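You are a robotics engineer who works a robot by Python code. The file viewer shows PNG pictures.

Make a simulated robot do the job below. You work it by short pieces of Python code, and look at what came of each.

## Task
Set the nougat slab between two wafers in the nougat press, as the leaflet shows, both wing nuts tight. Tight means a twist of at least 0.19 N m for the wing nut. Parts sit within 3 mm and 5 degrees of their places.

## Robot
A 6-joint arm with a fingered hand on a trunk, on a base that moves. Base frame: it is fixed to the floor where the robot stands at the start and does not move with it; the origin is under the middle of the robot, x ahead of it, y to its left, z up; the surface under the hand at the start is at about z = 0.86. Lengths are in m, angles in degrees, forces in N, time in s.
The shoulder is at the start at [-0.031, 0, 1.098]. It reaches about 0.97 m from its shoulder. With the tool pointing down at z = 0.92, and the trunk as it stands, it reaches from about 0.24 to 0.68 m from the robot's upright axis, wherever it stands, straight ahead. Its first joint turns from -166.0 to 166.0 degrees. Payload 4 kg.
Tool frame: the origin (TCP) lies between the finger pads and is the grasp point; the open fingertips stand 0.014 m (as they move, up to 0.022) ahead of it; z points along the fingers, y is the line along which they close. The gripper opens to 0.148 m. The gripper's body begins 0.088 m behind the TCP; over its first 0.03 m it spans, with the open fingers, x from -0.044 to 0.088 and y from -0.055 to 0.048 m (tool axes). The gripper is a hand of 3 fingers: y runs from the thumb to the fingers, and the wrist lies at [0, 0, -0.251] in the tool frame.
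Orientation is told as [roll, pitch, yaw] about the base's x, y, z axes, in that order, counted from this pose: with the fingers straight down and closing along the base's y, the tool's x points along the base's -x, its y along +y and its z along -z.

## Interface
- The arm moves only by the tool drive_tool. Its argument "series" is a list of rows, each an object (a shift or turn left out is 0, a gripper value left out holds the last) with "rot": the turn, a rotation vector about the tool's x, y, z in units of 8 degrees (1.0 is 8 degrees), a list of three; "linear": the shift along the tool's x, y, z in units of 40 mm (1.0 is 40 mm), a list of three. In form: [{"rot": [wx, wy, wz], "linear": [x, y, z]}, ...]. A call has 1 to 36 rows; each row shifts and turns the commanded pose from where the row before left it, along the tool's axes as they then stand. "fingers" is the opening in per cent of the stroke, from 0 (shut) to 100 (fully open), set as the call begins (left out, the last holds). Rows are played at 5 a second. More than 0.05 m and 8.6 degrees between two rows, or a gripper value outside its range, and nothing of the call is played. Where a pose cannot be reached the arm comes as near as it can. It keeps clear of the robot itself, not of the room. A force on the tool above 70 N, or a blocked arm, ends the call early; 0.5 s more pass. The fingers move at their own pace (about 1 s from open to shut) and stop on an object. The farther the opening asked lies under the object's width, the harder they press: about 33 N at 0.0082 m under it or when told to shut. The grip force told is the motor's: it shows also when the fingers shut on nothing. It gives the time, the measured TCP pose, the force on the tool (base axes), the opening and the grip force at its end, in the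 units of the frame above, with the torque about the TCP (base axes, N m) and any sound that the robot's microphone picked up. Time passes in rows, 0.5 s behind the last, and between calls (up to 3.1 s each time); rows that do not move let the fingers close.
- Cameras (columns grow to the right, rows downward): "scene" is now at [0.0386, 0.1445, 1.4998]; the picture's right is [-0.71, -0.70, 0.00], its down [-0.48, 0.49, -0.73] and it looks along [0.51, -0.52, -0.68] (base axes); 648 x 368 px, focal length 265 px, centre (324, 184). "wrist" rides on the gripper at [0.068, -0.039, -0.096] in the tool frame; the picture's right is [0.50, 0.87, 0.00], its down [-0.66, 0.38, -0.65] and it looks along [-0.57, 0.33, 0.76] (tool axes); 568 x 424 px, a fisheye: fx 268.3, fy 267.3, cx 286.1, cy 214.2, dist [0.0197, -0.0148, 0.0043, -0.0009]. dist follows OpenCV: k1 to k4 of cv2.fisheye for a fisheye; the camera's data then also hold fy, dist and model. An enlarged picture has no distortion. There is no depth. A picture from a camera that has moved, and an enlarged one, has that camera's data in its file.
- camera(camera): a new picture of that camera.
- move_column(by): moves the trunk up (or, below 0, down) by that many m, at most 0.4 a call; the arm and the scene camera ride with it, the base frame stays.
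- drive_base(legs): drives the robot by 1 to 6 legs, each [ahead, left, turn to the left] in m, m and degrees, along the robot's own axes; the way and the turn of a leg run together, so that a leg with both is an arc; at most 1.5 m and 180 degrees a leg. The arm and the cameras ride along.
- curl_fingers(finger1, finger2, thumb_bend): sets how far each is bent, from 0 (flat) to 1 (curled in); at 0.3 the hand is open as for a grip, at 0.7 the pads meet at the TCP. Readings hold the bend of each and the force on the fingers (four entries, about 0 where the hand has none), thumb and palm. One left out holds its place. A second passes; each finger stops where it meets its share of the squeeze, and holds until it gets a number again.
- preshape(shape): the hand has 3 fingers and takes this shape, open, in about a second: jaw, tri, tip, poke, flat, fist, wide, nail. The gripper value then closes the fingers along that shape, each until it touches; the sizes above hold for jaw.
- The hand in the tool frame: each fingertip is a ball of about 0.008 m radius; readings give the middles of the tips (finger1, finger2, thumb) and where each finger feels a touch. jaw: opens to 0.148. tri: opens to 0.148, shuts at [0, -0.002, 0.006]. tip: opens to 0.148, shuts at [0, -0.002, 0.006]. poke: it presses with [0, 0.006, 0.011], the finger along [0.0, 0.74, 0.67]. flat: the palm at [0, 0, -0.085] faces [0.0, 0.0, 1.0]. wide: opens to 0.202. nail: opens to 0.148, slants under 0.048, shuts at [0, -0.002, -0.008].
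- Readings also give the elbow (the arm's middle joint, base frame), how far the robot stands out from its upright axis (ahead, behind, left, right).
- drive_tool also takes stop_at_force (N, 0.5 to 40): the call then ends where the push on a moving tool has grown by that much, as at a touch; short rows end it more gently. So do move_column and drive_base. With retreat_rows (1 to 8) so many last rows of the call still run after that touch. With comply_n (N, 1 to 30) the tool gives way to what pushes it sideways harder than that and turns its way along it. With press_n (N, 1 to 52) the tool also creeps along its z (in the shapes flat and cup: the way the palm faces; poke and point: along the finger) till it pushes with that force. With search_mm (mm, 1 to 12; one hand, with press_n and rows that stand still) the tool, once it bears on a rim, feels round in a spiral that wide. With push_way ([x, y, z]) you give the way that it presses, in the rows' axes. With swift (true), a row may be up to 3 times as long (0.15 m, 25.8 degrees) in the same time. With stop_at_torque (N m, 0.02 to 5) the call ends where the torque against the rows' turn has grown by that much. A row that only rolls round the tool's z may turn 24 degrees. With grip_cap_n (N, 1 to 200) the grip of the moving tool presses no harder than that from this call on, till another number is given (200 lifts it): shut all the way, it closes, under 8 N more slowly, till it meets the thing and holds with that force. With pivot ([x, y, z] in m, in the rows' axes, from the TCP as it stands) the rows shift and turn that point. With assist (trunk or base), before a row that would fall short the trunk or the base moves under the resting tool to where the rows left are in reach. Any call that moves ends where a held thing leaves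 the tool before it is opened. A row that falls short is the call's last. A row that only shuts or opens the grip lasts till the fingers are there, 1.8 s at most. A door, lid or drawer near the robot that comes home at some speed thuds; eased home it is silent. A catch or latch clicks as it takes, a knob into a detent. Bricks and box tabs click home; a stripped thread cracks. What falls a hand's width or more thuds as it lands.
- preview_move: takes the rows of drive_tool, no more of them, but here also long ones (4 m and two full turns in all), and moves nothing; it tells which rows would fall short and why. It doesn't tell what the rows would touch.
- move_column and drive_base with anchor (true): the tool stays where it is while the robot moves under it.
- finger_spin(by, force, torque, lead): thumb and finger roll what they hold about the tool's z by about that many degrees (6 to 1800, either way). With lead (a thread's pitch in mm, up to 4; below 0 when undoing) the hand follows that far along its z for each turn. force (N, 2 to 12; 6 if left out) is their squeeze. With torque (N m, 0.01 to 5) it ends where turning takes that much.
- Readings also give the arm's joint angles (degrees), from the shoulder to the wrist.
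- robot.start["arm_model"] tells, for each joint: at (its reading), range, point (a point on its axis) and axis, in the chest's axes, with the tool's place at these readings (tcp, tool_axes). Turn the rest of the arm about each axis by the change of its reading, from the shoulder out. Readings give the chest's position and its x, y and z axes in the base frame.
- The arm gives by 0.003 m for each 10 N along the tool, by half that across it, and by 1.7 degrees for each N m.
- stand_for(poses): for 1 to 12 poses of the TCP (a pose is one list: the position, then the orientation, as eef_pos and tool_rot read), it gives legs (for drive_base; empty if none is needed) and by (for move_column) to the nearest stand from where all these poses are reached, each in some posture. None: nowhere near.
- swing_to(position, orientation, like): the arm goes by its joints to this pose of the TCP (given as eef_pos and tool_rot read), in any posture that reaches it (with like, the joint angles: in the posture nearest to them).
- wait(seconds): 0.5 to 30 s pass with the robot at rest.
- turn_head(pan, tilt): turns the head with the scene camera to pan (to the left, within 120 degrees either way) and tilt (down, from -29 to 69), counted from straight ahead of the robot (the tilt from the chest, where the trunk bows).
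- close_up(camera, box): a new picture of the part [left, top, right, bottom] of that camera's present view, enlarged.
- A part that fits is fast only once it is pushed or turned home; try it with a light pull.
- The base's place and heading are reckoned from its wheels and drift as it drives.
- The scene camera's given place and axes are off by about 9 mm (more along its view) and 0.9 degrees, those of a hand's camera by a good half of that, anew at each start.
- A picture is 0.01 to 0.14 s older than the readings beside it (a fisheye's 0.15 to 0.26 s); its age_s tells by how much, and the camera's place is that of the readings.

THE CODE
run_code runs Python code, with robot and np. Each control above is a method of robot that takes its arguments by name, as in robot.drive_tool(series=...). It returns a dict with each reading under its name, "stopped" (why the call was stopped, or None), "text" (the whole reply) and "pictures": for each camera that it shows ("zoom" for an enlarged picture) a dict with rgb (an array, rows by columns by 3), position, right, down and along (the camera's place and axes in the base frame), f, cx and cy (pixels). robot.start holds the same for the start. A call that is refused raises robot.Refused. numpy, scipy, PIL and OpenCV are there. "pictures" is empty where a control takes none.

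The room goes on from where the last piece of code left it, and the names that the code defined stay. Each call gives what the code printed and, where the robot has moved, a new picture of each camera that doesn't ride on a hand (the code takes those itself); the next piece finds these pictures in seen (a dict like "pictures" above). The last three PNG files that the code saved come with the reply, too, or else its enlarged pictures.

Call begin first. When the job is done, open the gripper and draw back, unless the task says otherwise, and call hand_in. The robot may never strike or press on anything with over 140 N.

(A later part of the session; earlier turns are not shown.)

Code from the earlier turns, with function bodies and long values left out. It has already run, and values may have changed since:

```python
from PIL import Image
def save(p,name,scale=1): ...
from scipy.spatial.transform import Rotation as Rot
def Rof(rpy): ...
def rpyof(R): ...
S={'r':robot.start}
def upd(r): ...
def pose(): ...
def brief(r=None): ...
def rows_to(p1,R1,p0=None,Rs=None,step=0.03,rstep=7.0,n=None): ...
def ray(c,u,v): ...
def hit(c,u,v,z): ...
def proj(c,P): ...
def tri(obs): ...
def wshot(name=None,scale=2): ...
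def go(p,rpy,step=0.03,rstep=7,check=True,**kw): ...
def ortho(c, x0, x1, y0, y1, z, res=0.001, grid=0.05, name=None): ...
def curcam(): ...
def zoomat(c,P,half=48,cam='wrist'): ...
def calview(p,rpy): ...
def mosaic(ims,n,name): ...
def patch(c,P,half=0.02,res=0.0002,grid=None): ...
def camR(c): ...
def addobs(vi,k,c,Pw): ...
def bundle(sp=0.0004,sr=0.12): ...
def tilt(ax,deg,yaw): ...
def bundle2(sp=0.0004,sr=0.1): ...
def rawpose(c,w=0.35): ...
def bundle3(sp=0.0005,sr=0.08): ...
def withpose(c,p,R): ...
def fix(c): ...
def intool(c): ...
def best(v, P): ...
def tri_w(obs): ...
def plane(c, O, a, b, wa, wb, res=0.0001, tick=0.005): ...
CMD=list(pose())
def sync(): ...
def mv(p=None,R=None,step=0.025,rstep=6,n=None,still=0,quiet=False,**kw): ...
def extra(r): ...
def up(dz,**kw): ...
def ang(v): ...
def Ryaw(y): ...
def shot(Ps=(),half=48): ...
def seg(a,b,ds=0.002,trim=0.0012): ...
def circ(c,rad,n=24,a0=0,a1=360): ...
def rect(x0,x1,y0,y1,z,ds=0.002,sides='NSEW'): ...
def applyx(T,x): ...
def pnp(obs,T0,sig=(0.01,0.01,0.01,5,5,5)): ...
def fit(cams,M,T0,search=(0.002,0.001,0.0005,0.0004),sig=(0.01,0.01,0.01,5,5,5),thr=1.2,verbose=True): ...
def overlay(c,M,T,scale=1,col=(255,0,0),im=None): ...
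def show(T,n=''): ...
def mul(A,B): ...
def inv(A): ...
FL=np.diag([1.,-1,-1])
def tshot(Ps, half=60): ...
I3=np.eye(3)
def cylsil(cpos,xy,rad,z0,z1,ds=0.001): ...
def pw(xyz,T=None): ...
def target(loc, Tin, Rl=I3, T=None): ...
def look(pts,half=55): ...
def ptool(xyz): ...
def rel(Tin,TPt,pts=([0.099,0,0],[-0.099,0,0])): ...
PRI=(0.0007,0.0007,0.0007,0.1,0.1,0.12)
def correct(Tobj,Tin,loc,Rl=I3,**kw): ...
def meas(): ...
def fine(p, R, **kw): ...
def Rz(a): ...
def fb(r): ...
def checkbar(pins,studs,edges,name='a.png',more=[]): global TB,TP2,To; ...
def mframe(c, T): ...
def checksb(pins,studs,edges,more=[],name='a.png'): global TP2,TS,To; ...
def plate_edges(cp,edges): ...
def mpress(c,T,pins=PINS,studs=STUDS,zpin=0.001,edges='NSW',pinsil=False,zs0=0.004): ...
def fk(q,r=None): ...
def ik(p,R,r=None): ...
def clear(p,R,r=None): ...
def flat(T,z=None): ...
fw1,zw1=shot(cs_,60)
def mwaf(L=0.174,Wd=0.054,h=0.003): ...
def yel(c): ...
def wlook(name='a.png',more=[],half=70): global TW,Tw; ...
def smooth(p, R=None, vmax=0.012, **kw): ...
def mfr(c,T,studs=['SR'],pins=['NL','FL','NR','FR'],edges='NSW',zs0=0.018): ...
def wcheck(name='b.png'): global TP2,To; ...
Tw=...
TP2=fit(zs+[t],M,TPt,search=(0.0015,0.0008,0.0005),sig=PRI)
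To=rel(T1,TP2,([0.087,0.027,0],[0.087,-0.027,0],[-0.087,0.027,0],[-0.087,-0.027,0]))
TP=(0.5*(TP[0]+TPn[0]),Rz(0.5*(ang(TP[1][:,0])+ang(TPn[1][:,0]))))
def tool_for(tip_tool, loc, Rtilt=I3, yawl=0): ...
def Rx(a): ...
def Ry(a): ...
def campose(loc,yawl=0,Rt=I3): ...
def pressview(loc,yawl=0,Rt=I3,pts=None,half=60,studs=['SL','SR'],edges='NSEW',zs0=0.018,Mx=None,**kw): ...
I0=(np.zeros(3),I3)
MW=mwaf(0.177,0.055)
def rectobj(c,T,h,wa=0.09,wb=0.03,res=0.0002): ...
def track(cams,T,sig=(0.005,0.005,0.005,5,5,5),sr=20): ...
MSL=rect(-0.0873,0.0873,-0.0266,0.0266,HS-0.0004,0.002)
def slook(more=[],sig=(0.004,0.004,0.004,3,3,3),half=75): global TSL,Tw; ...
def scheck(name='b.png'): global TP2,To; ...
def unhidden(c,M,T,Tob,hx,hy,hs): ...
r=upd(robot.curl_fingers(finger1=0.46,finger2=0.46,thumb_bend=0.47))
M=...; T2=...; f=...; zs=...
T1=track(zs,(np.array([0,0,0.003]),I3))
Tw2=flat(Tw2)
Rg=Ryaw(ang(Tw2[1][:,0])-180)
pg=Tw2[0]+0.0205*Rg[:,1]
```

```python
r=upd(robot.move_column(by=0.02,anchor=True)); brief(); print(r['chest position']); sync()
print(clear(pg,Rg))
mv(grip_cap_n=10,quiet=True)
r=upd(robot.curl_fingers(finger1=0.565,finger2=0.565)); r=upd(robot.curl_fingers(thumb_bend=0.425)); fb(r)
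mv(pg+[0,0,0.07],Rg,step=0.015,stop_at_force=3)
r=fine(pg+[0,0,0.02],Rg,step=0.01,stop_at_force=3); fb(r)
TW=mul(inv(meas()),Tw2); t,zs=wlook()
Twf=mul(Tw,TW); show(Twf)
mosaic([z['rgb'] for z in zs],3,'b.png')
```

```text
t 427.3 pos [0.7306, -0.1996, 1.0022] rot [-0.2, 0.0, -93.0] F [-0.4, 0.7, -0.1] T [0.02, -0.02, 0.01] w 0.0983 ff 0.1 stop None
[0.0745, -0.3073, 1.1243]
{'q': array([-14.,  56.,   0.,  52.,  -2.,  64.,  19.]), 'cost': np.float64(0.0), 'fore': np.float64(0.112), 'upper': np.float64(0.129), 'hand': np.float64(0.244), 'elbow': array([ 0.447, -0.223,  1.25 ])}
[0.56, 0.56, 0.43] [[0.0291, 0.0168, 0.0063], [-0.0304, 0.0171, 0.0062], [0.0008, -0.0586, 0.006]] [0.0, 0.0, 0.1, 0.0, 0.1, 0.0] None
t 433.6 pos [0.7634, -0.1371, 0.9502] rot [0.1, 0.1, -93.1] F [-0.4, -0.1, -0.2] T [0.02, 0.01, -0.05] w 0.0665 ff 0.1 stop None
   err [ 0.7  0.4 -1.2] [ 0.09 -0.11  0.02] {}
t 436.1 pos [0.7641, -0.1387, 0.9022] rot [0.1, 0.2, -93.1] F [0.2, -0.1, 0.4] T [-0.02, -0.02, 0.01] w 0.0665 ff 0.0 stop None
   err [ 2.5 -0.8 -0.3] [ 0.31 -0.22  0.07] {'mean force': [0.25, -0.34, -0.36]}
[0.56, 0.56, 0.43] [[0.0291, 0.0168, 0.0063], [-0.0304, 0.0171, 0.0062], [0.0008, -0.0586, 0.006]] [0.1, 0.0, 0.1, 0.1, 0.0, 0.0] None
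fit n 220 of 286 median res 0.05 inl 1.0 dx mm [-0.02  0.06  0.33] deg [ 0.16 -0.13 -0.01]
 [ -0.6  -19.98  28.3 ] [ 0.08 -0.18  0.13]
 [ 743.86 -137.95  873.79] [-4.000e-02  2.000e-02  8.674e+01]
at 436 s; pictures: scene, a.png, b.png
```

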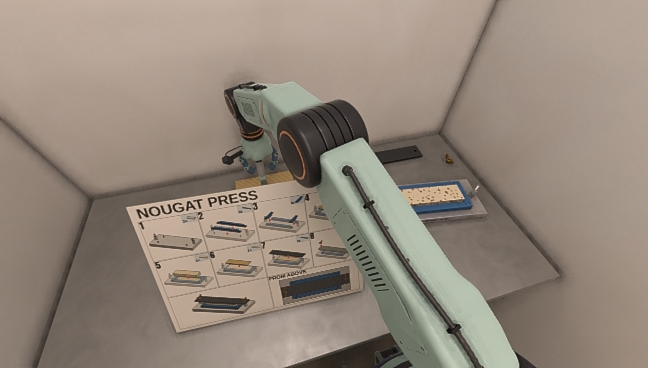

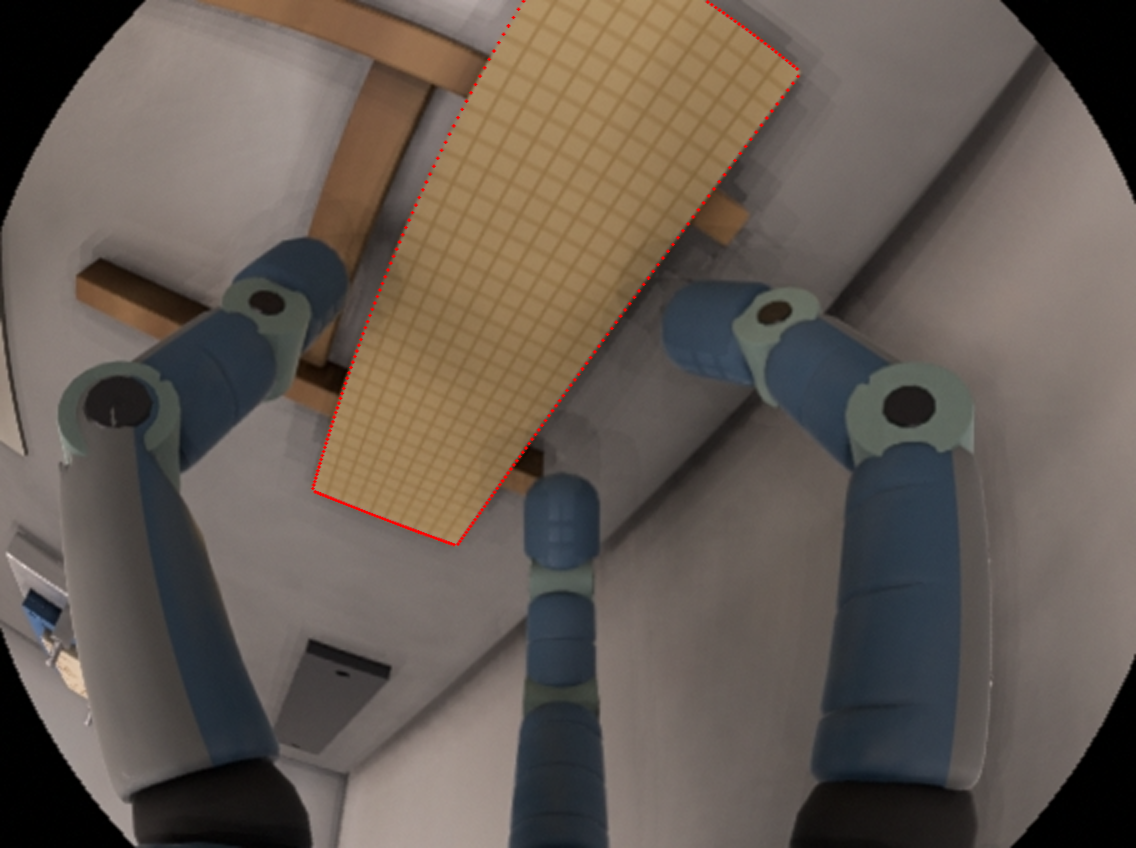

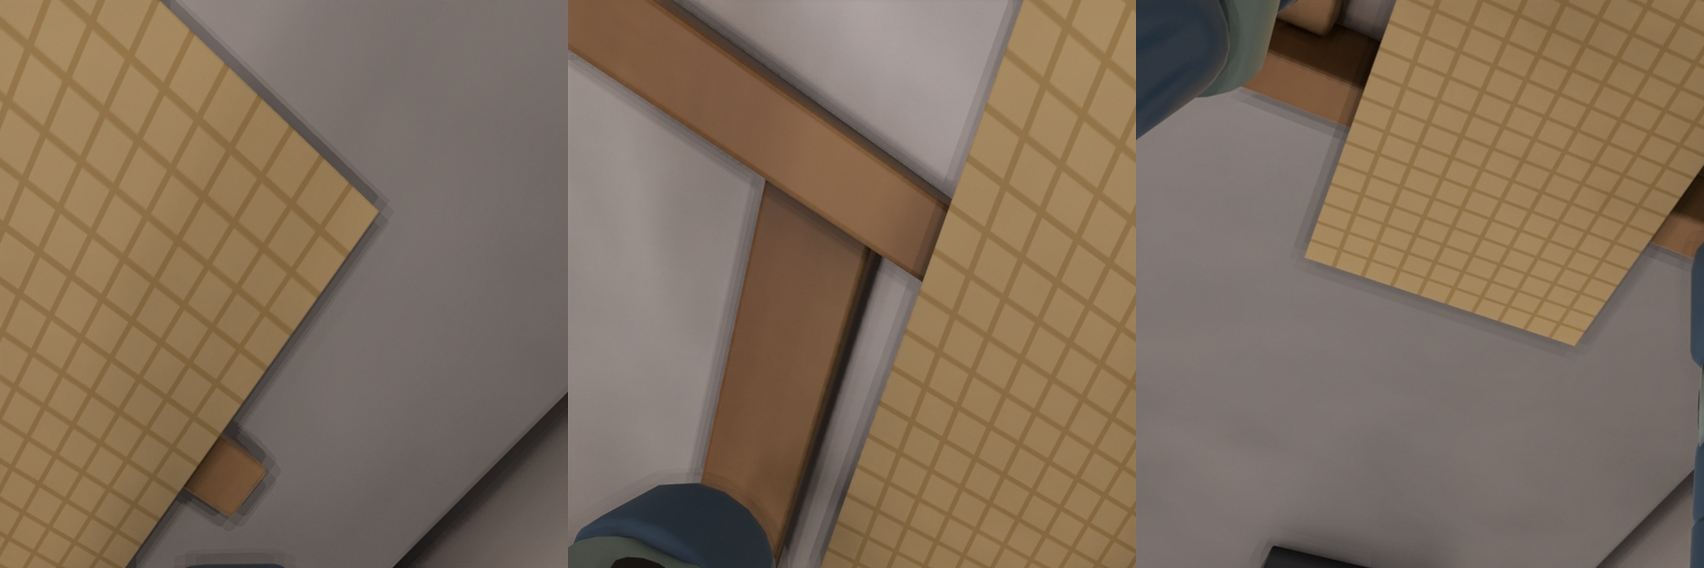

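```python
Rg=Ryaw(ang(Twf[1][:,0])-180)
pg=Twf[0]+0.0212*Rg[:,1]-0.0*Rg[:,0]; pg[2]=Twf[0][2]+0.0075
r=fine(pg+[0,0,0.012],Rg,step=0.004,stop_at_force=2); 
r=fine(pg+[0,0,0.001],Rg,step=0.002,stop_at_force=2); fb(r)
TW=mul(inv(meas()),Twf); t,zs=wlook()
d=np.array([0,TW[0][1]+0.018,TW[0][2]-0.0068]); print(d)
r=mv(CMD[0]+CMD[1]@d,step=0.0008,stop_at_force=2,still=2); fb(r)
TW=(TW[0]-d,TW[1]); t,zs=wlook()
```

```text
t 437.3 pos [0.7638, -0.1387, 0.8935] rot [0.0, -0.2, -93.5] F [0.0, 0.4, -0.3] T [0.04, -0.01, 0.01] w 0.0665 ff 0.0 stop None
   err [ 1.  -0.2 -0.1] [ 0.06 -0.22 -0.19] {'mean force': [0.17, 0.1, -0.16]}
t 439.1 pos [0.7654, -0.1401, 0.8828] rot [0.0, -0.2, -93.5] F [-0.3, -0.2, -0.1] T [0.01, 0.02, 0.01] w 0.0665 ff 0.1 stop None
   err [ 1.6 -1.2  0.4] [-0.12 -0.19 -0.41] {'mean force': [0.02, 0.06, -0.12]}
[0.56, 0.56, 0.43] [[0.0291, 0.0168, 0.0063], [-0.0304, 0.0171, 0.0062], [0.0008, -0.0586, 0.006]] [0.0, 0.0, 0.0, 0.0, 0.1, 0.0] None
fit n 198 of 286 median res 0.08 inl 1.0 dx mm [-0.04  0.05  0.19] deg [ 0.11 -0.06 -0.02]
 [  1.07 -21.43   9.04] [-0.03  0.14 -0.22]
[ 0.         -0.00342941  0.00224062]
t 440.9 pos [0.7601, -0.1411, 0.8794] rot [0.0, -0.2, -93.5] F [0.8, -0.2, 0.2] T [0.01, 0.01, -0.02] w 0.0669 ff 0.1 stop None
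   err [-0.3 -2.3 -0.7] [-0.12 -0.19 -0.41] {'mean force': [-0.02, 0.01, -0.04]}
[0.56, 0.56, 0.43] [[0.0291, 0.0168, 0.0063], [-0.0304, 0.0171, 0.0062], [0.0, -0.0601, 0.0061]] [0.0, 0.0, 0.1, 0.1, 0.1, 0.1] None
fit n 200 of 286 median res 0.08 inl 1.0 dx mm [-0.    0.07  0.2 ] deg [ 0.15 -0.09 -0.01]
 [  0.85 -18.21   6.14] [-0.03  0.13 -0.56]
at 441 s; pictures: scene, a.png
```

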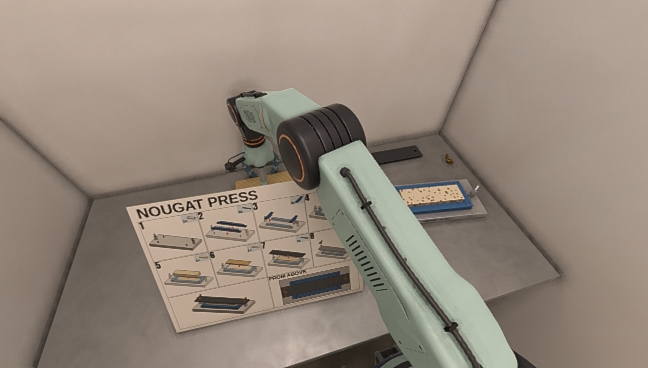

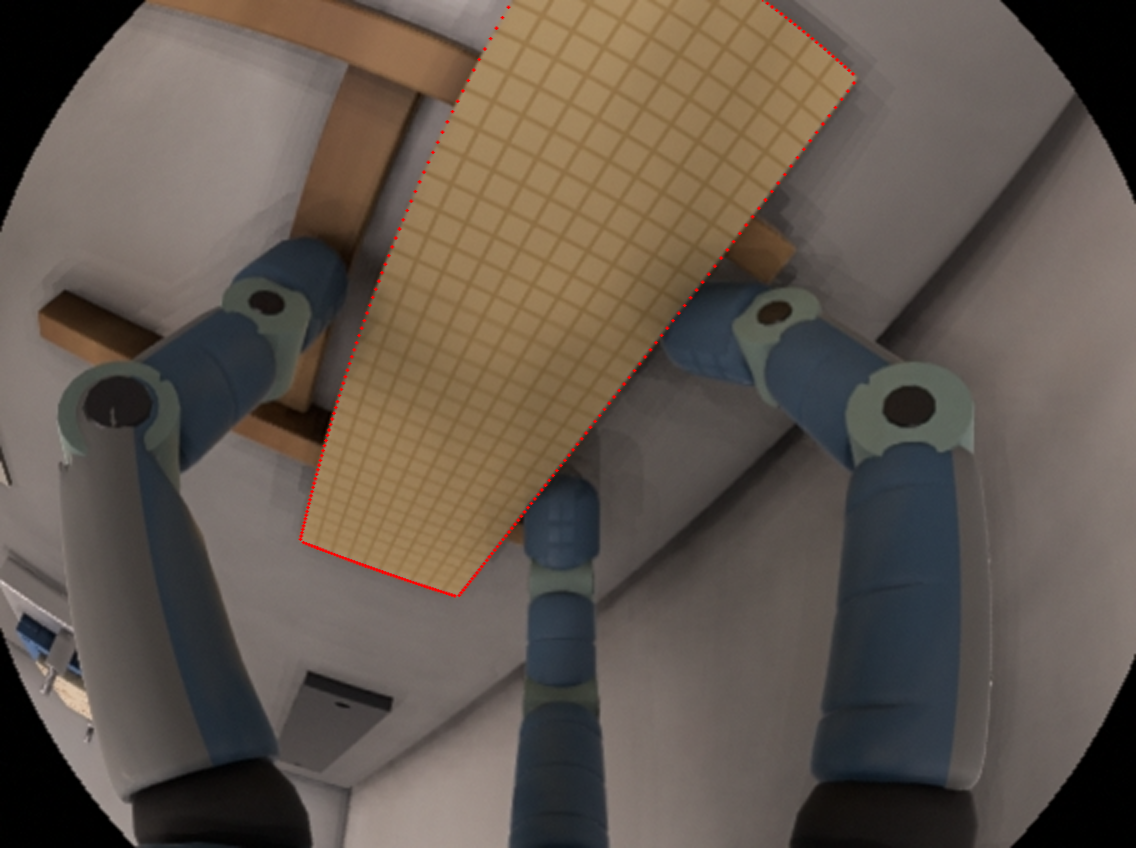

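```python
import inspect
print(pose()); print(show(TW))
```

```text
(array([ 0.7601, -0.1411,  0.8794]), array([[ 6.10481676e-02,  9.98134798e-01, -2.13099171e-04],
       [ 9.98128717e-01, -6.10485395e-02, -3.48414065e-03],
       [-3.49065142e-03,  2.16840434e-19, -9.99993908e-01]]))
 [  0.85 -18.21   6.14] [ 1.7997e+02  1.3000e-01 -5.6000e-01]
None
at 441 s; pictures: none, as the robot has not moved
```

```python
for b in [0.45,0.462,0.47,0.476,0.481,0.486,0.49]:
    r=upd(robot.curl_fingers(thumb_bend=b)); fb(r)
    if r['finger forces'][4]>3.3: break
brief(r)
t,zs=wlook(); mosaic([overlay(z,MW,TW) for z in zs],3,'b.png')
```

```text
[0.56, 0.56, 0.45] [[0.0291, 0.0168, 0.0063], [-0.0304, 0.0171, 0.0062], [-0.0001, -0.0537, 0.0064]] [0.0, 0.0, 0.0, 0.0, 0.1, 0.0] None
[0.56, 0.56, 0.46] [[0.0305, 0.017, 0.0046], [-0.0288, 0.0172, 0.0058], [0.0, -0.0532, 0.0061]] [0.1, 0.6, 0.0, 0.1, 0.8, 0.1] [None, [-0.0282, 0.0084, 0.0055], [-0.0002, -0.0456, 0.0045]]
[0.55, 0.55, 0.47] [[0.0304, 0.0184, 0.007], [-0.0289, 0.0201, 0.0065], [0.0003, -0.048, 0.0047]] [1.5, 1.3, 0.0, 0.1, 2.9, 0.0] [[0.0297, 0.0122, 0.006], [-0.0289, 0.0124, 0.0064], [-0.0006, -0.0411, 0.0026]]
[0.56, 0.57, 0.46] [[0.0288, 0.0166, 0.0069], [-0.0295, 0.0149, 0.0062], [0.0004, -0.0531, 0.0064]] [0.9, 1.1, 0.0, 0.1, 2.7, 0.0] [[0.0296, 0.009, 0.0057], [-0.0289, 0.0085, 0.0062], [-0.0003, -0.0496, 0.0078]]
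[0.55, 0.55, 0.49] [[0.0295, 0.0203, 0.0072], [-0.0312, 0.0199, 0.0069], [-0.0002, -0.0472, 0.0063]] [2.8, 2.7, 0.0, 0.0, 5.1, 0.0] [[0.0301, 0.0138, 0.0053], [-0.0304, 0.0122, 0.0061], [0.0, -0.0412, 0.0037]]
t 445.9 pos [0.7603, -0.141, 0.8796] rot [0.0, -0.2, -93.5] F [-0.2, 0.3, 0.3] T [0.02, 0.0, 0.0] w 0.0581 ff 4.7 stop None
fit n 135 of 286 median res 0.06 inl 0.99 dx mm [0.13 0.02 0.34] deg [ 0.23 -0.27  0.2 ]
 [  0.58 -16.86   4.17] [2.9  0.43 0.  ]
at 446 s; pictures: scene, a.png, b.png
```

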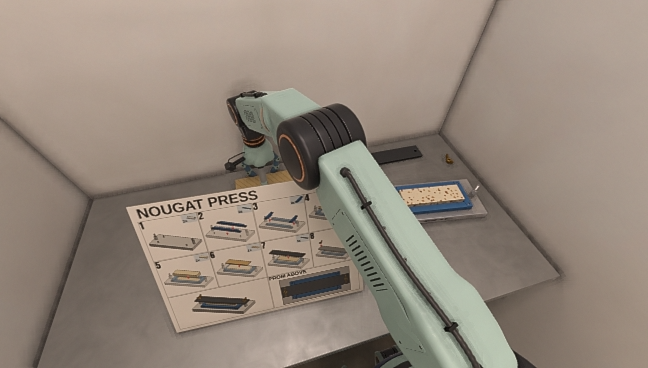

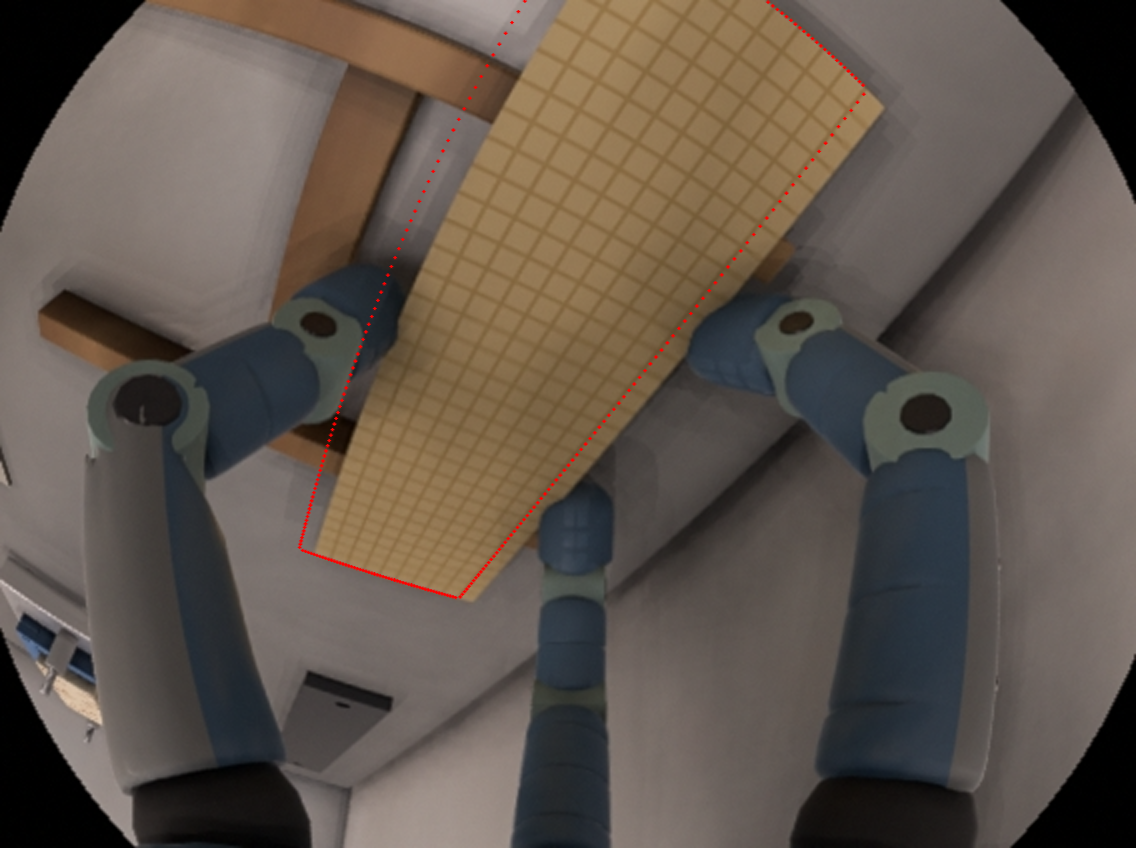

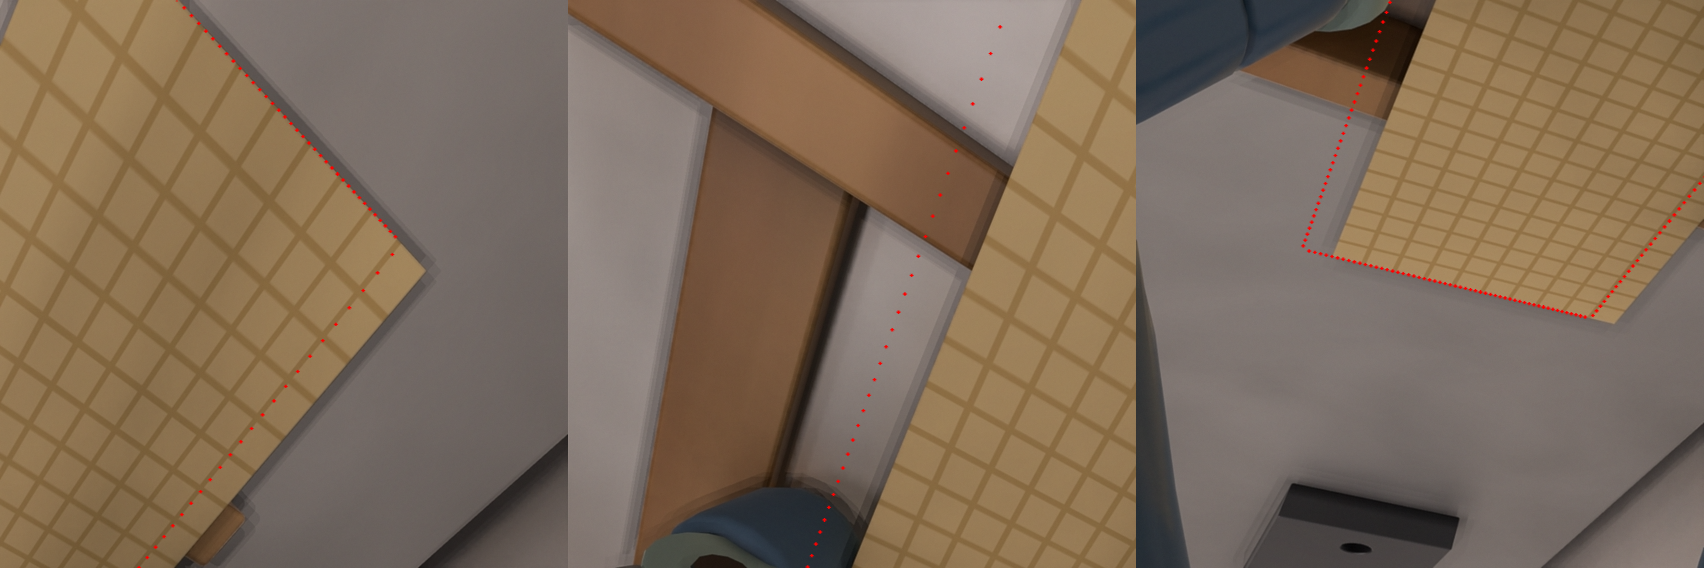

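```python
TW=(np.array([0.0006,-0.0137,0.0058]),FL.copy())
t,zs=wlook(); t,zs=wlook(); mosaic([overlay(z,MW,TW) for z in zs],3,'b.png')
r=upd(robot.wait(seconds=0.5)); fb(r)
```

```text
fit n 206 of 286 median res 0.09 inl 1.0 dx mm [-0.04  0.08  0.16] deg [ 0.17 -0.06 -0.  ]
 [  0.78 -11.56   4.74] [3.02 0.15 0.12]
fit n 206 of 286 median res 0.07 inl 1.0 dx mm [-0.03  0.09  0.18] deg [ 0.11 -0.08 -0.01]
 [  0.77 -11.54   4.73] [2.99 0.14 0.1 ]
[0.55, 0.55, 0.49] [[0.029, 0.0182, 0.007], [-0.0303, 0.02, 0.0054], [-0.0002, -0.0472, 0.0063]] [2.8, 2.7, 0.0, 0.0, 5.1, 0.0] [[0.0296, 0.0132, 0.0059], [-0.0296, 0.0132, 0.0059], [-0.0001, -0.0418, 0.0046]]
at 446 s; pictures: scene, a.png, b.png
```

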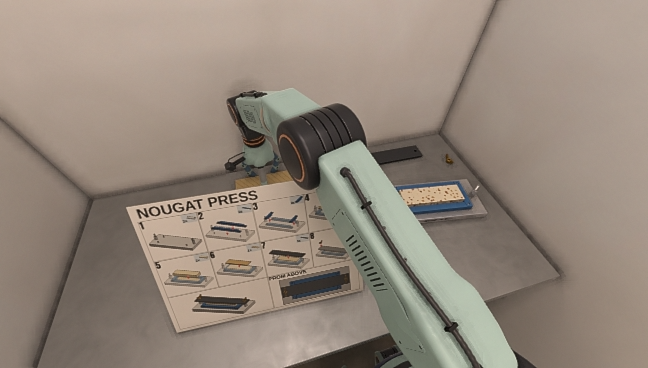

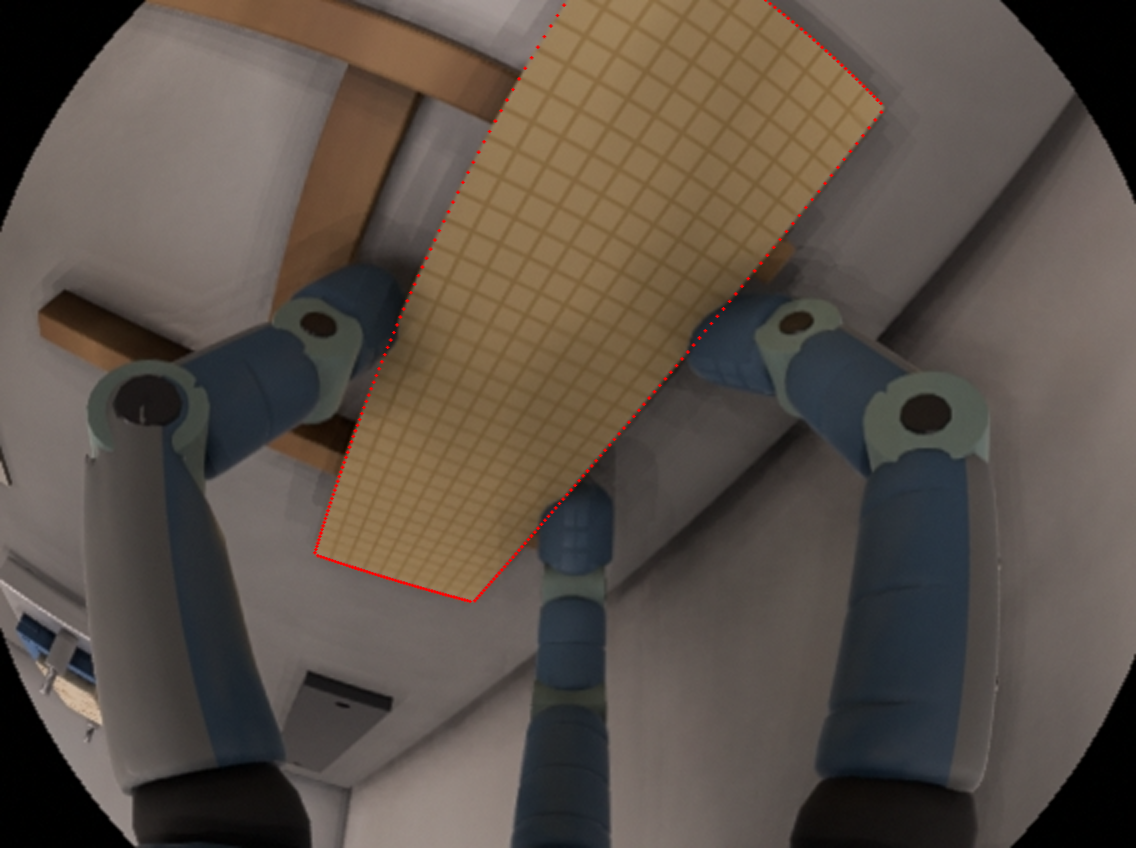

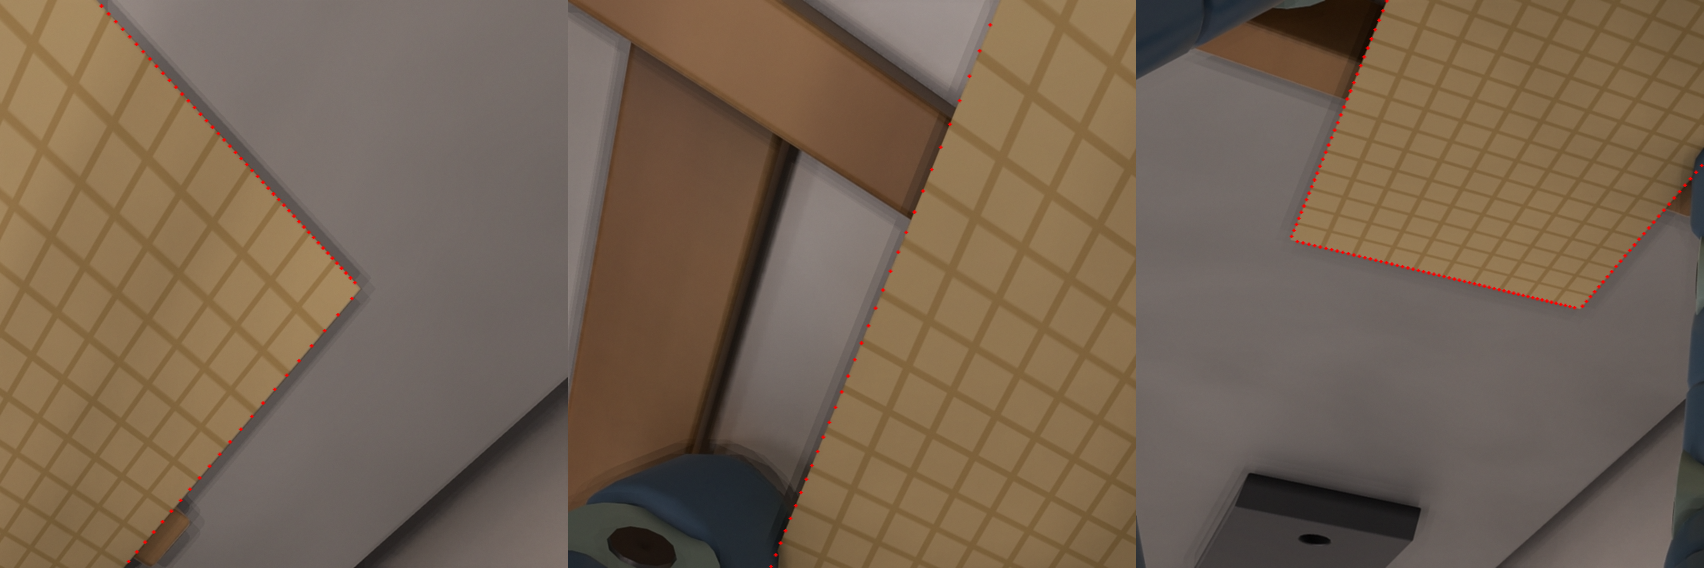

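```python
sync()
p0=CMD[0].copy()
smooth(p0+[-0.002,0,0.02],vmax=0.005); fb(S['r'])
t,zs=wlook()
smooth(p0+[-0.02,0,0.105],vmax=0.012); fb(S['r'])
t,zs=wlook()
print(clear(*pose()))
for s in np.linspace(0,1,6): print(clear(CMD[0]*(1-s)+s*np.array([0.66,-0.46,0.985]),CMD[1]))
```

```text
t 448.3 pos [0.7596, -0.1399, 0.9002] rot [0.0, -0.2, -93.5] F [0.8, 0.1, -0.5] T [0.0, 0.0, -0.02] w 0.0579 ff 4.9 stop None
[0.55, 0.55, 0.49] [[0.0297, 0.0194, 0.0085], [-0.0303, 0.02, 0.0054], [-0.0002, -0.0472, 0.0063]] [2.7, 2.7, 0.0, 0.0, 5.1, 0.0] [[0.03, 0.013, 0.0066], [-0.0299, 0.0131, 0.006], [0.0002, -0.0421, 0.0041]]
fit n 205 of 286 median res 0.08 inl 1.0 dx mm [0.01 0.08 0.16] deg [ 0.09 -0.12 -0.01]
 [  0.76 -14.22   5.44] [ 3.22 -0.55  0.19]
t 451.4 pos [0.7413, -0.1385, 0.9834] rot [0.0, -0.2, -93.5] F [0.1, -0.1, 0.0] T [-0.02, -0.02, 0.01] w 0.0579 ff 5.1 stop None
[0.55, 0.55, 0.49] [[0.0297, 0.0194, 0.0085], [-0.0303, 0.02, 0.0054], [-0.0002, -0.0472, 0.0063]] [2.6, 2.8, 0.0, 0.0, 5.2, 0.0] [[0.0301, 0.0124, 0.0068], [-0.03, 0.0132, 0.0064], [0.0002, -0.0413, 0.0042]]
fit n 204 of 286 median res 0.11 inl 1.0 dx mm [0.26 0.24 0.55] deg [ 0.16 -0.39  0.16]
 [  0.77 -14.25   5.39] [ 3.32 -0.53  0.2 ]
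{'q': array([-15.,  45.,   0.,  58.,  -2.,  70.,  20.]), 'cost': np.float64(0.0), 'fore': np.float64(0.175), 'upper': np.float64(0.201), 'hand': np.float64(0.223), 'elbow': array([ 0.416, -0.229,  1.317])}
{'q': array([-15.,  45.,   0.,  58.,  -2.,  70.,  19.]), 'cost': np.float64(0.0), 'fore': np.float64(0.176), 'upper': np.float64(0.203), 'hand': np.float64(0.222), 'elbow': array([ 0.415, -0.231,  1.32 ])}
{'q': array([-9., 39.,  0., 69., -2., 65., 14.]), 'cost': np.float64(0.0), 'fore': np.float64(0.185), 'upper': np.float64(0.229), 'hand': np.float64(0.214), 'elbow': array([ 0.401, -0.262,  1.349])}
{'q': array([-3., 35.,  0., 76., -1., 61.,  8.]), 'cost': np.float64(0.0), 'fore': np.float64(0.189), 'upper': np.float64(0.247), 'hand': np.float64(0.206), 'elbow': array([ 0.388, -0.291,  1.369])}
{'q': array([ 3., 32.,  0., 81.,  0., 59.,  1.]), 'cost': np.float64(0.0), 'fore': np.float64(0.189), 'upper': np.float64(0.259), 'hand': np.float64(0.198), 'elbow': array([ 0.377, -0.317,  1.381])}
{'q': array([10., 31.,  0., 83.,  1., 58., -6.]), 'cost': np.float64(0.0), 'fore': np.float64(0.196), 'upper': np.float64(0.269), 'hand': np.float64(0.2), 'elbow': array([ 0.368, -0.343,  1.388])}
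{'q': array([ 16.,  31.,   0.,  84.,   2.,  58., -14.]), 'cost': np.float64(0.0), 'fore': np.float64(0.215), 'upper': np.float64(0.275), 'hand': np.float64(0.223), 'elbow': array([ 0.361, -0.369,  1.389])}
at 451 s; pictures: scene, a.png
```

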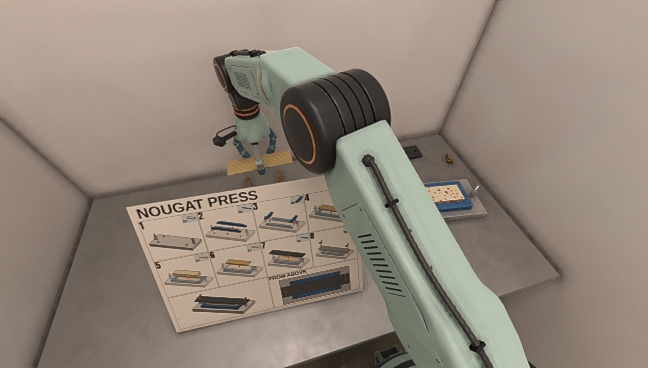

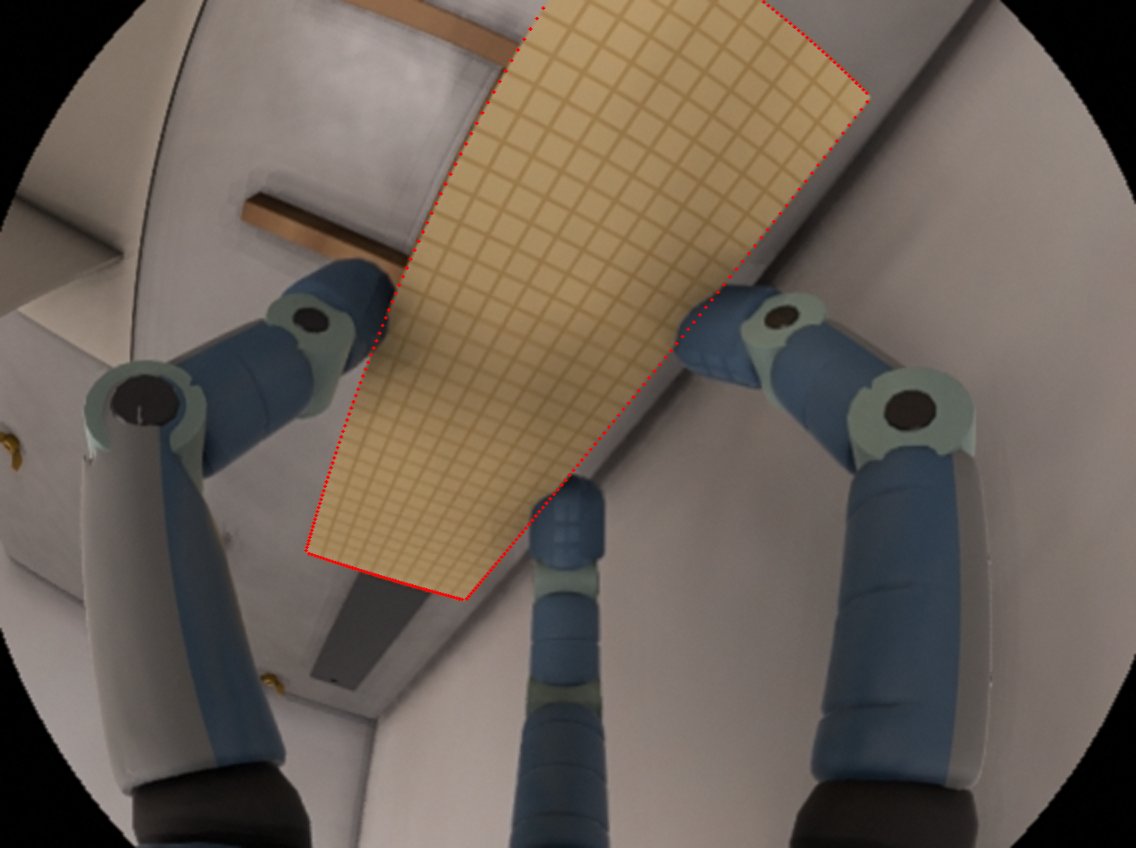

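```python
smooth([0.67,-0.46,0.985],vmax=0.018); fb(S['r'])
t,zs=wlook()
p,R=target([0,0,0.075],TW); print(p,rpyof(R))
smooth([p[0],p[1],0.985],R,vmax=0.016); fb(S['r'])
smooth(p,R,vmax=0.01); fb(S['r'])
t,zs=wcheck()
```

```text
t 457.7 pos [0.6719, -0.4587, 0.9844] rot [0.0, -0.2, -93.5] F [-0.4, -0.5, 0.9] T [-0.02, 0.04, 0.04] w 0.0577 ff 5.1 stop None
[0.55, 0.55, 0.49] [[0.0297, 0.0194, 0.0085], [-0.0303, 0.02, 0.0054], [-0.0002, -0.0472, 0.0063]] [2.7, 2.7, 0.0, 0.0, 5.1, 0.0] [[0.0295, 0.0125, 0.0068], [-0.0299, 0.0129, 0.0058], [0.0003, -0.042, 0.0027]]
fit n 204 of 286 median res 0.07 inl 1.0 dx mm [-0.02  0.03  0.17] deg [ 0.13  0.05 -0.05]
 [  0.76 -14.27   5.28] [ 3.43 -0.51  0.2 ]
[ 0.52917118 -0.58686173  0.96432166] [   3.43418387    0.49879451 -102.11630549]
t 462.0 pos [0.5334, -0.5868, 0.9833] rot [3.4, 0.4, -101.8] F [0.4, 0.8, -0.5] T [-0.03, 0.03, 0.01] w 0.0576 ff 5.3 stop None
[0.55, 0.55, 0.49] [[0.0281, 0.0195, 0.0071], [-0.0303, 0.02, 0.0054], [-0.0002, -0.0472, 0.0063]] [2.6, 2.5, 0.1, 0.0, 4.9, 0.0] [[0.0295, 0.0132, 0.007], [-0.0299, 0.0126, 0.0062], [0.0003, -0.0415, 0.003]]
t 463.3 pos [0.532, -0.587, 0.9622] rot [3.4, 0.4, -101.8] F [-0.1, 0.0, -0.9] T [0.01, 0.03, 0.0] w 0.0576 ff 4.5 stop None
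[0.55, 0.55, 0.49] [[0.0281, 0.0195, 0.0071], [-0.0303, 0.02, 0.0054], [-0.0002, -0.0472, 0.0063]] [2.5, 2.6, 0.0, 0.1, 5.0, 0.0] [[0.03, 0.0131, 0.0073], [-0.0303, 0.0133, 0.0058], [0.0001, -0.0421, 0.0018]]
fit n 200 of 286 median res 0.19 inl 0.98 dx mm [0.18 0.05 0.22] deg [ 0.04 -0.13  0.02]
 [  0.2  -14.87   4.29] [ 3.52  0.25 -0.21]
fit n 1023 of 758 median res 0.99 inl 0.7 dx mm [-0.27 -0.63  0.3 ] deg [ 0.33 -0.01 -0.36]
obj in press [ 0.43 -2.16 74.09] [-0.21 -0.68  0.43]
    [87.22 25.5  75.03]
    [ 87.62 -28.5   75.22]
    [-86.76  24.18  72.96]
    [-86.36 -29.82  73.15]
at 463 s; pictures: scene, b.png, a.png
```

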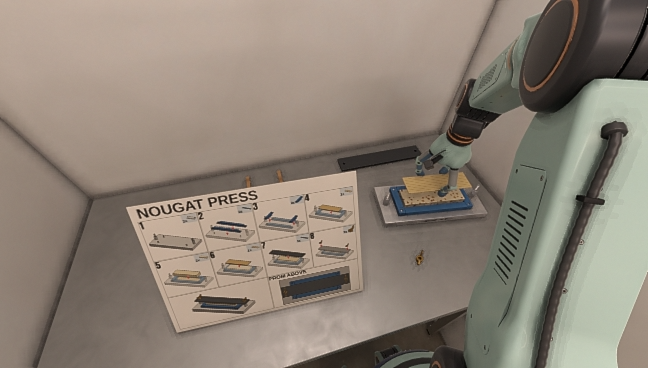

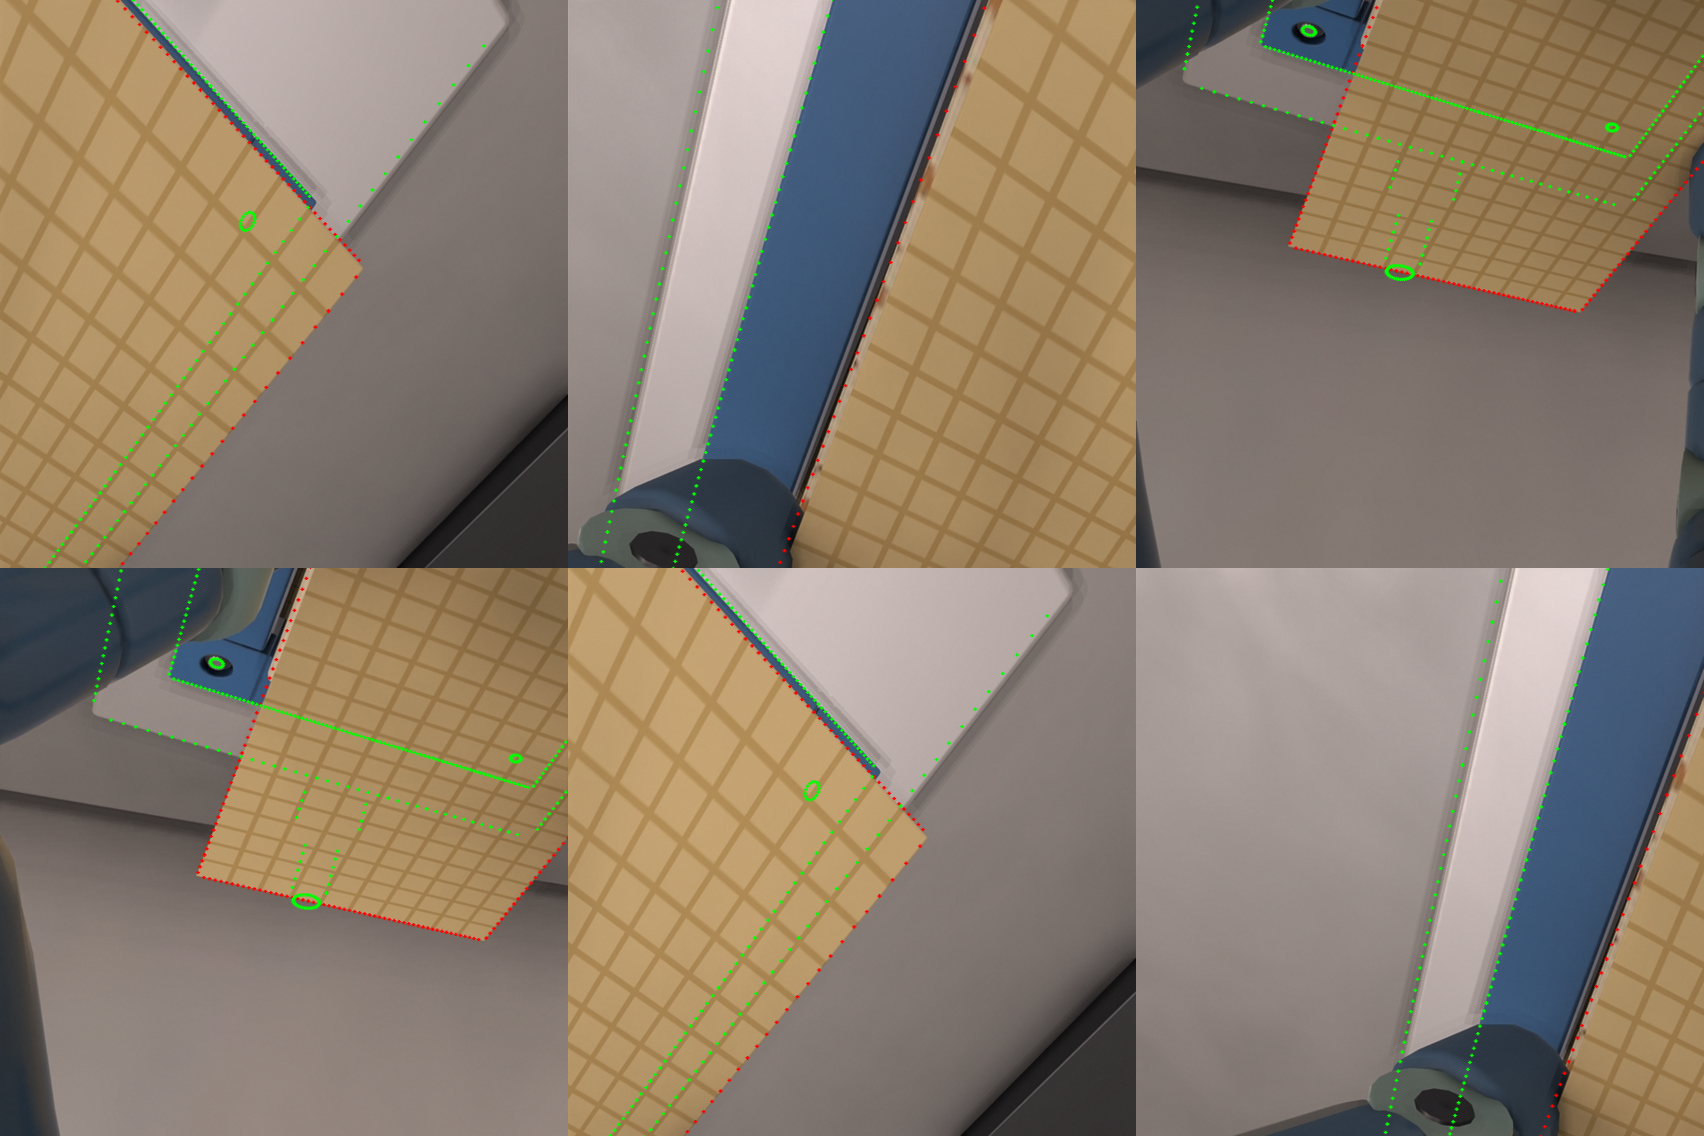

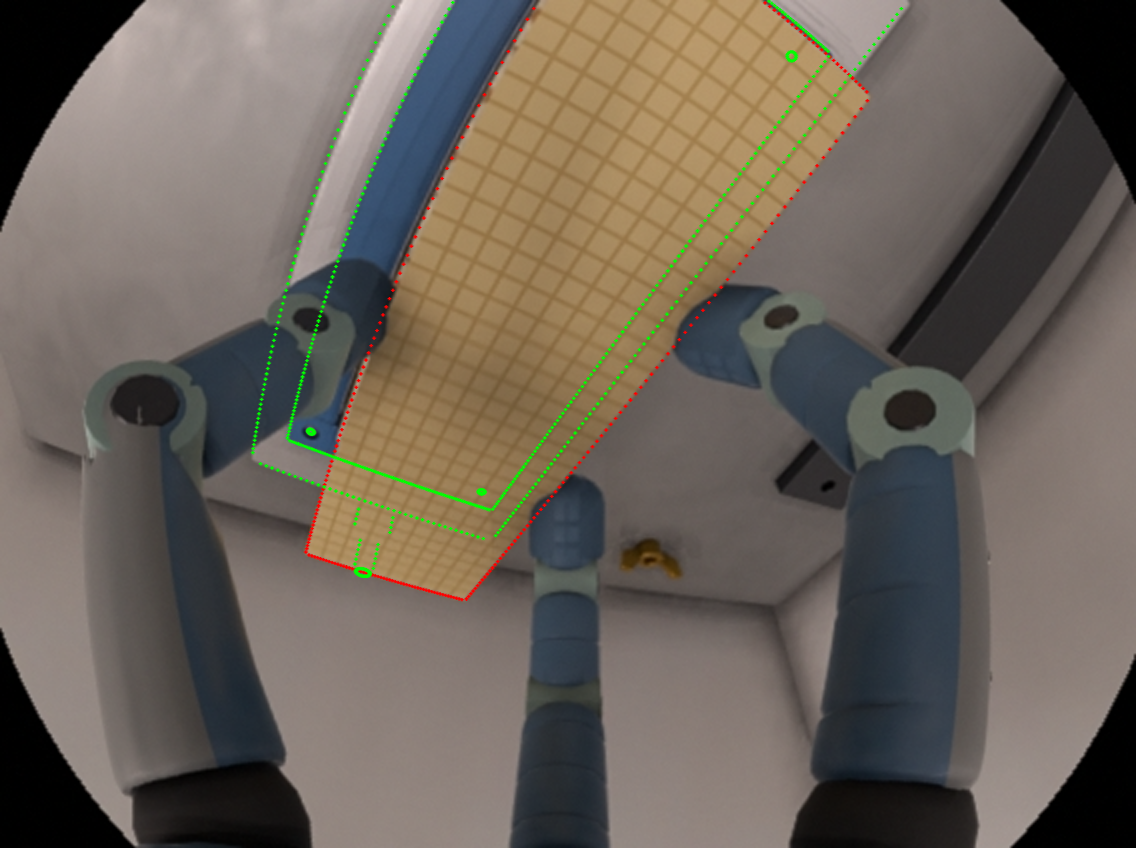

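```python
TWh=(np.array([0.00076,-0.01427,0.0053]),Rot.from_euler('xyz',[3.4,-0.5,0.2],degrees=True).as_matrix()@FL)
show((TWh[0],TWh[1]@FL))
def wcheck2():
    global TP2,To,TW,Tw
    y=TW[0][1];z=TW[0][2]-0.003
    t,zs,Tw=look([[0.075,y+0.015,z],[0.035,y-0.025,z],[-0.075,y,z],ptool([-0.125,0,0.03]),ptool([0.09,-0.04,0.016]),ptool([-0.09,0.04,0.016])],70)
    TW=fit(zs[:3],MW,TWh,search=(0.0005,0.0003),sig=(0.0005,0.0005,0.0005,0.3,0.3,0.3)); show((TW[0],TW[1]@FL))
    TPt=mul(inv(Tw),TP); M=mfr(t,TPt); M=M[unhidden(t,M,TPt,TW,0.091,0.030,[0,0.003])]
    TP2=fit(zs+[t],M,TPt,search=(0.002,0.001,0.0005),sig=PRI)
    To=rel(TW,TP2,([0.087,0.027,0],[0.087,-0.027,0],[-0.087,0.027,0],[-0.087,-0.027,0]))
    mosaic([overlay(z,M,TP2,col=(0,255,0),im=overlay(z,MW,TW)) for z in zs],3,'b.png')
    Image.fromarray(overlay(t,M,TP2,2,col=(0,255,0),im=overlay(t,MW,TW,2))).save('a.png')
    return t,zs
TW=TWh
t,zs=wcheck2()
correct(To,TW,[0,0,0.035],step=0.006,still=3); fb(S['r'])
t,zs=wcheck2()
```

```text
[  0.76 -14.27   5.3 ] [ 3.4 -0.5  0.2]
fit n 203 of 286 median res 0.08 inl 1.0 dx mm [ 0.03 -0.08 -0.12] deg [ 0.36 -0.07 -0.01]
 [  0.79 -14.35   5.18] [ 3.76 -0.57  0.19]
fit n 375 of 295 median res 0.62 inl 0.82 dx mm [-0.24 -0.32 -0.22] deg [-0.52 -0.08 -0.42]
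obj in press [ 0.9  -3.53 72.65] [ 0.89  0.04 -0.06]
    [87.93 23.37 73.01]
    [ 87.87 -30.62  72.17]
    [-86.07  23.56  73.13]
    [-86.13 -30.43  72.3 ]
t 465.4 pos [0.5288, -0.5879, 0.925] rot [4.3, 0.8, -101.8] F [-0.3, 0.3, 0.5] T [-0.01, 0.03, -0.02] w 0.0576 ff 5.2 stop None
   err [ 3.4 -0.9 -1.9] [ 0.26 -0.03  0.24] {'mean force': [-0.06, -0.02, 0.1], 'touch': [[0.03, 0.0129, 0.0071], [-0.0302, 0.0133, 0.0066], [0.0001, -0.042, 0.003]]}
[0.55, 0.55, 0.49] [[0.0281, 0.0195, 0.0071], [-0.0303, 0.02, 0.0054], [-0.0002, -0.0472, 0.0063]] [2.6, 2.6, 0.0, 0.1, 5.0, 0.0] [[0.03, 0.0129, 0.0071], [-0.0302, 0.0133, 0.0066], [0.0001, -0.042, 0.003]]
fit n 204 of 286 median res 0.04 inl 1.0 dx mm [-0.04 -0.11 -0.29] deg [ 0.4   0.04 -0.02]
 [  0.72 -14.38   5.01] [ 3.8  -0.47  0.18]
fit n 983 of 635 median res 0.72 inl 0.77 dx mm [-0.42 -0.77 -0.74] deg [-0.05  0.24 -0.26]
obj in press [-0.6  -0.56 35.33] [-0.49 -0.12  0.05]
    [86.37 26.51 35.28]
    [ 86.42 -27.49  35.75]
    [-87.63  26.36  34.92]
    [-87.58 -27.63  35.38]
at 465 s; pictures: scene, b.png, a.png
```

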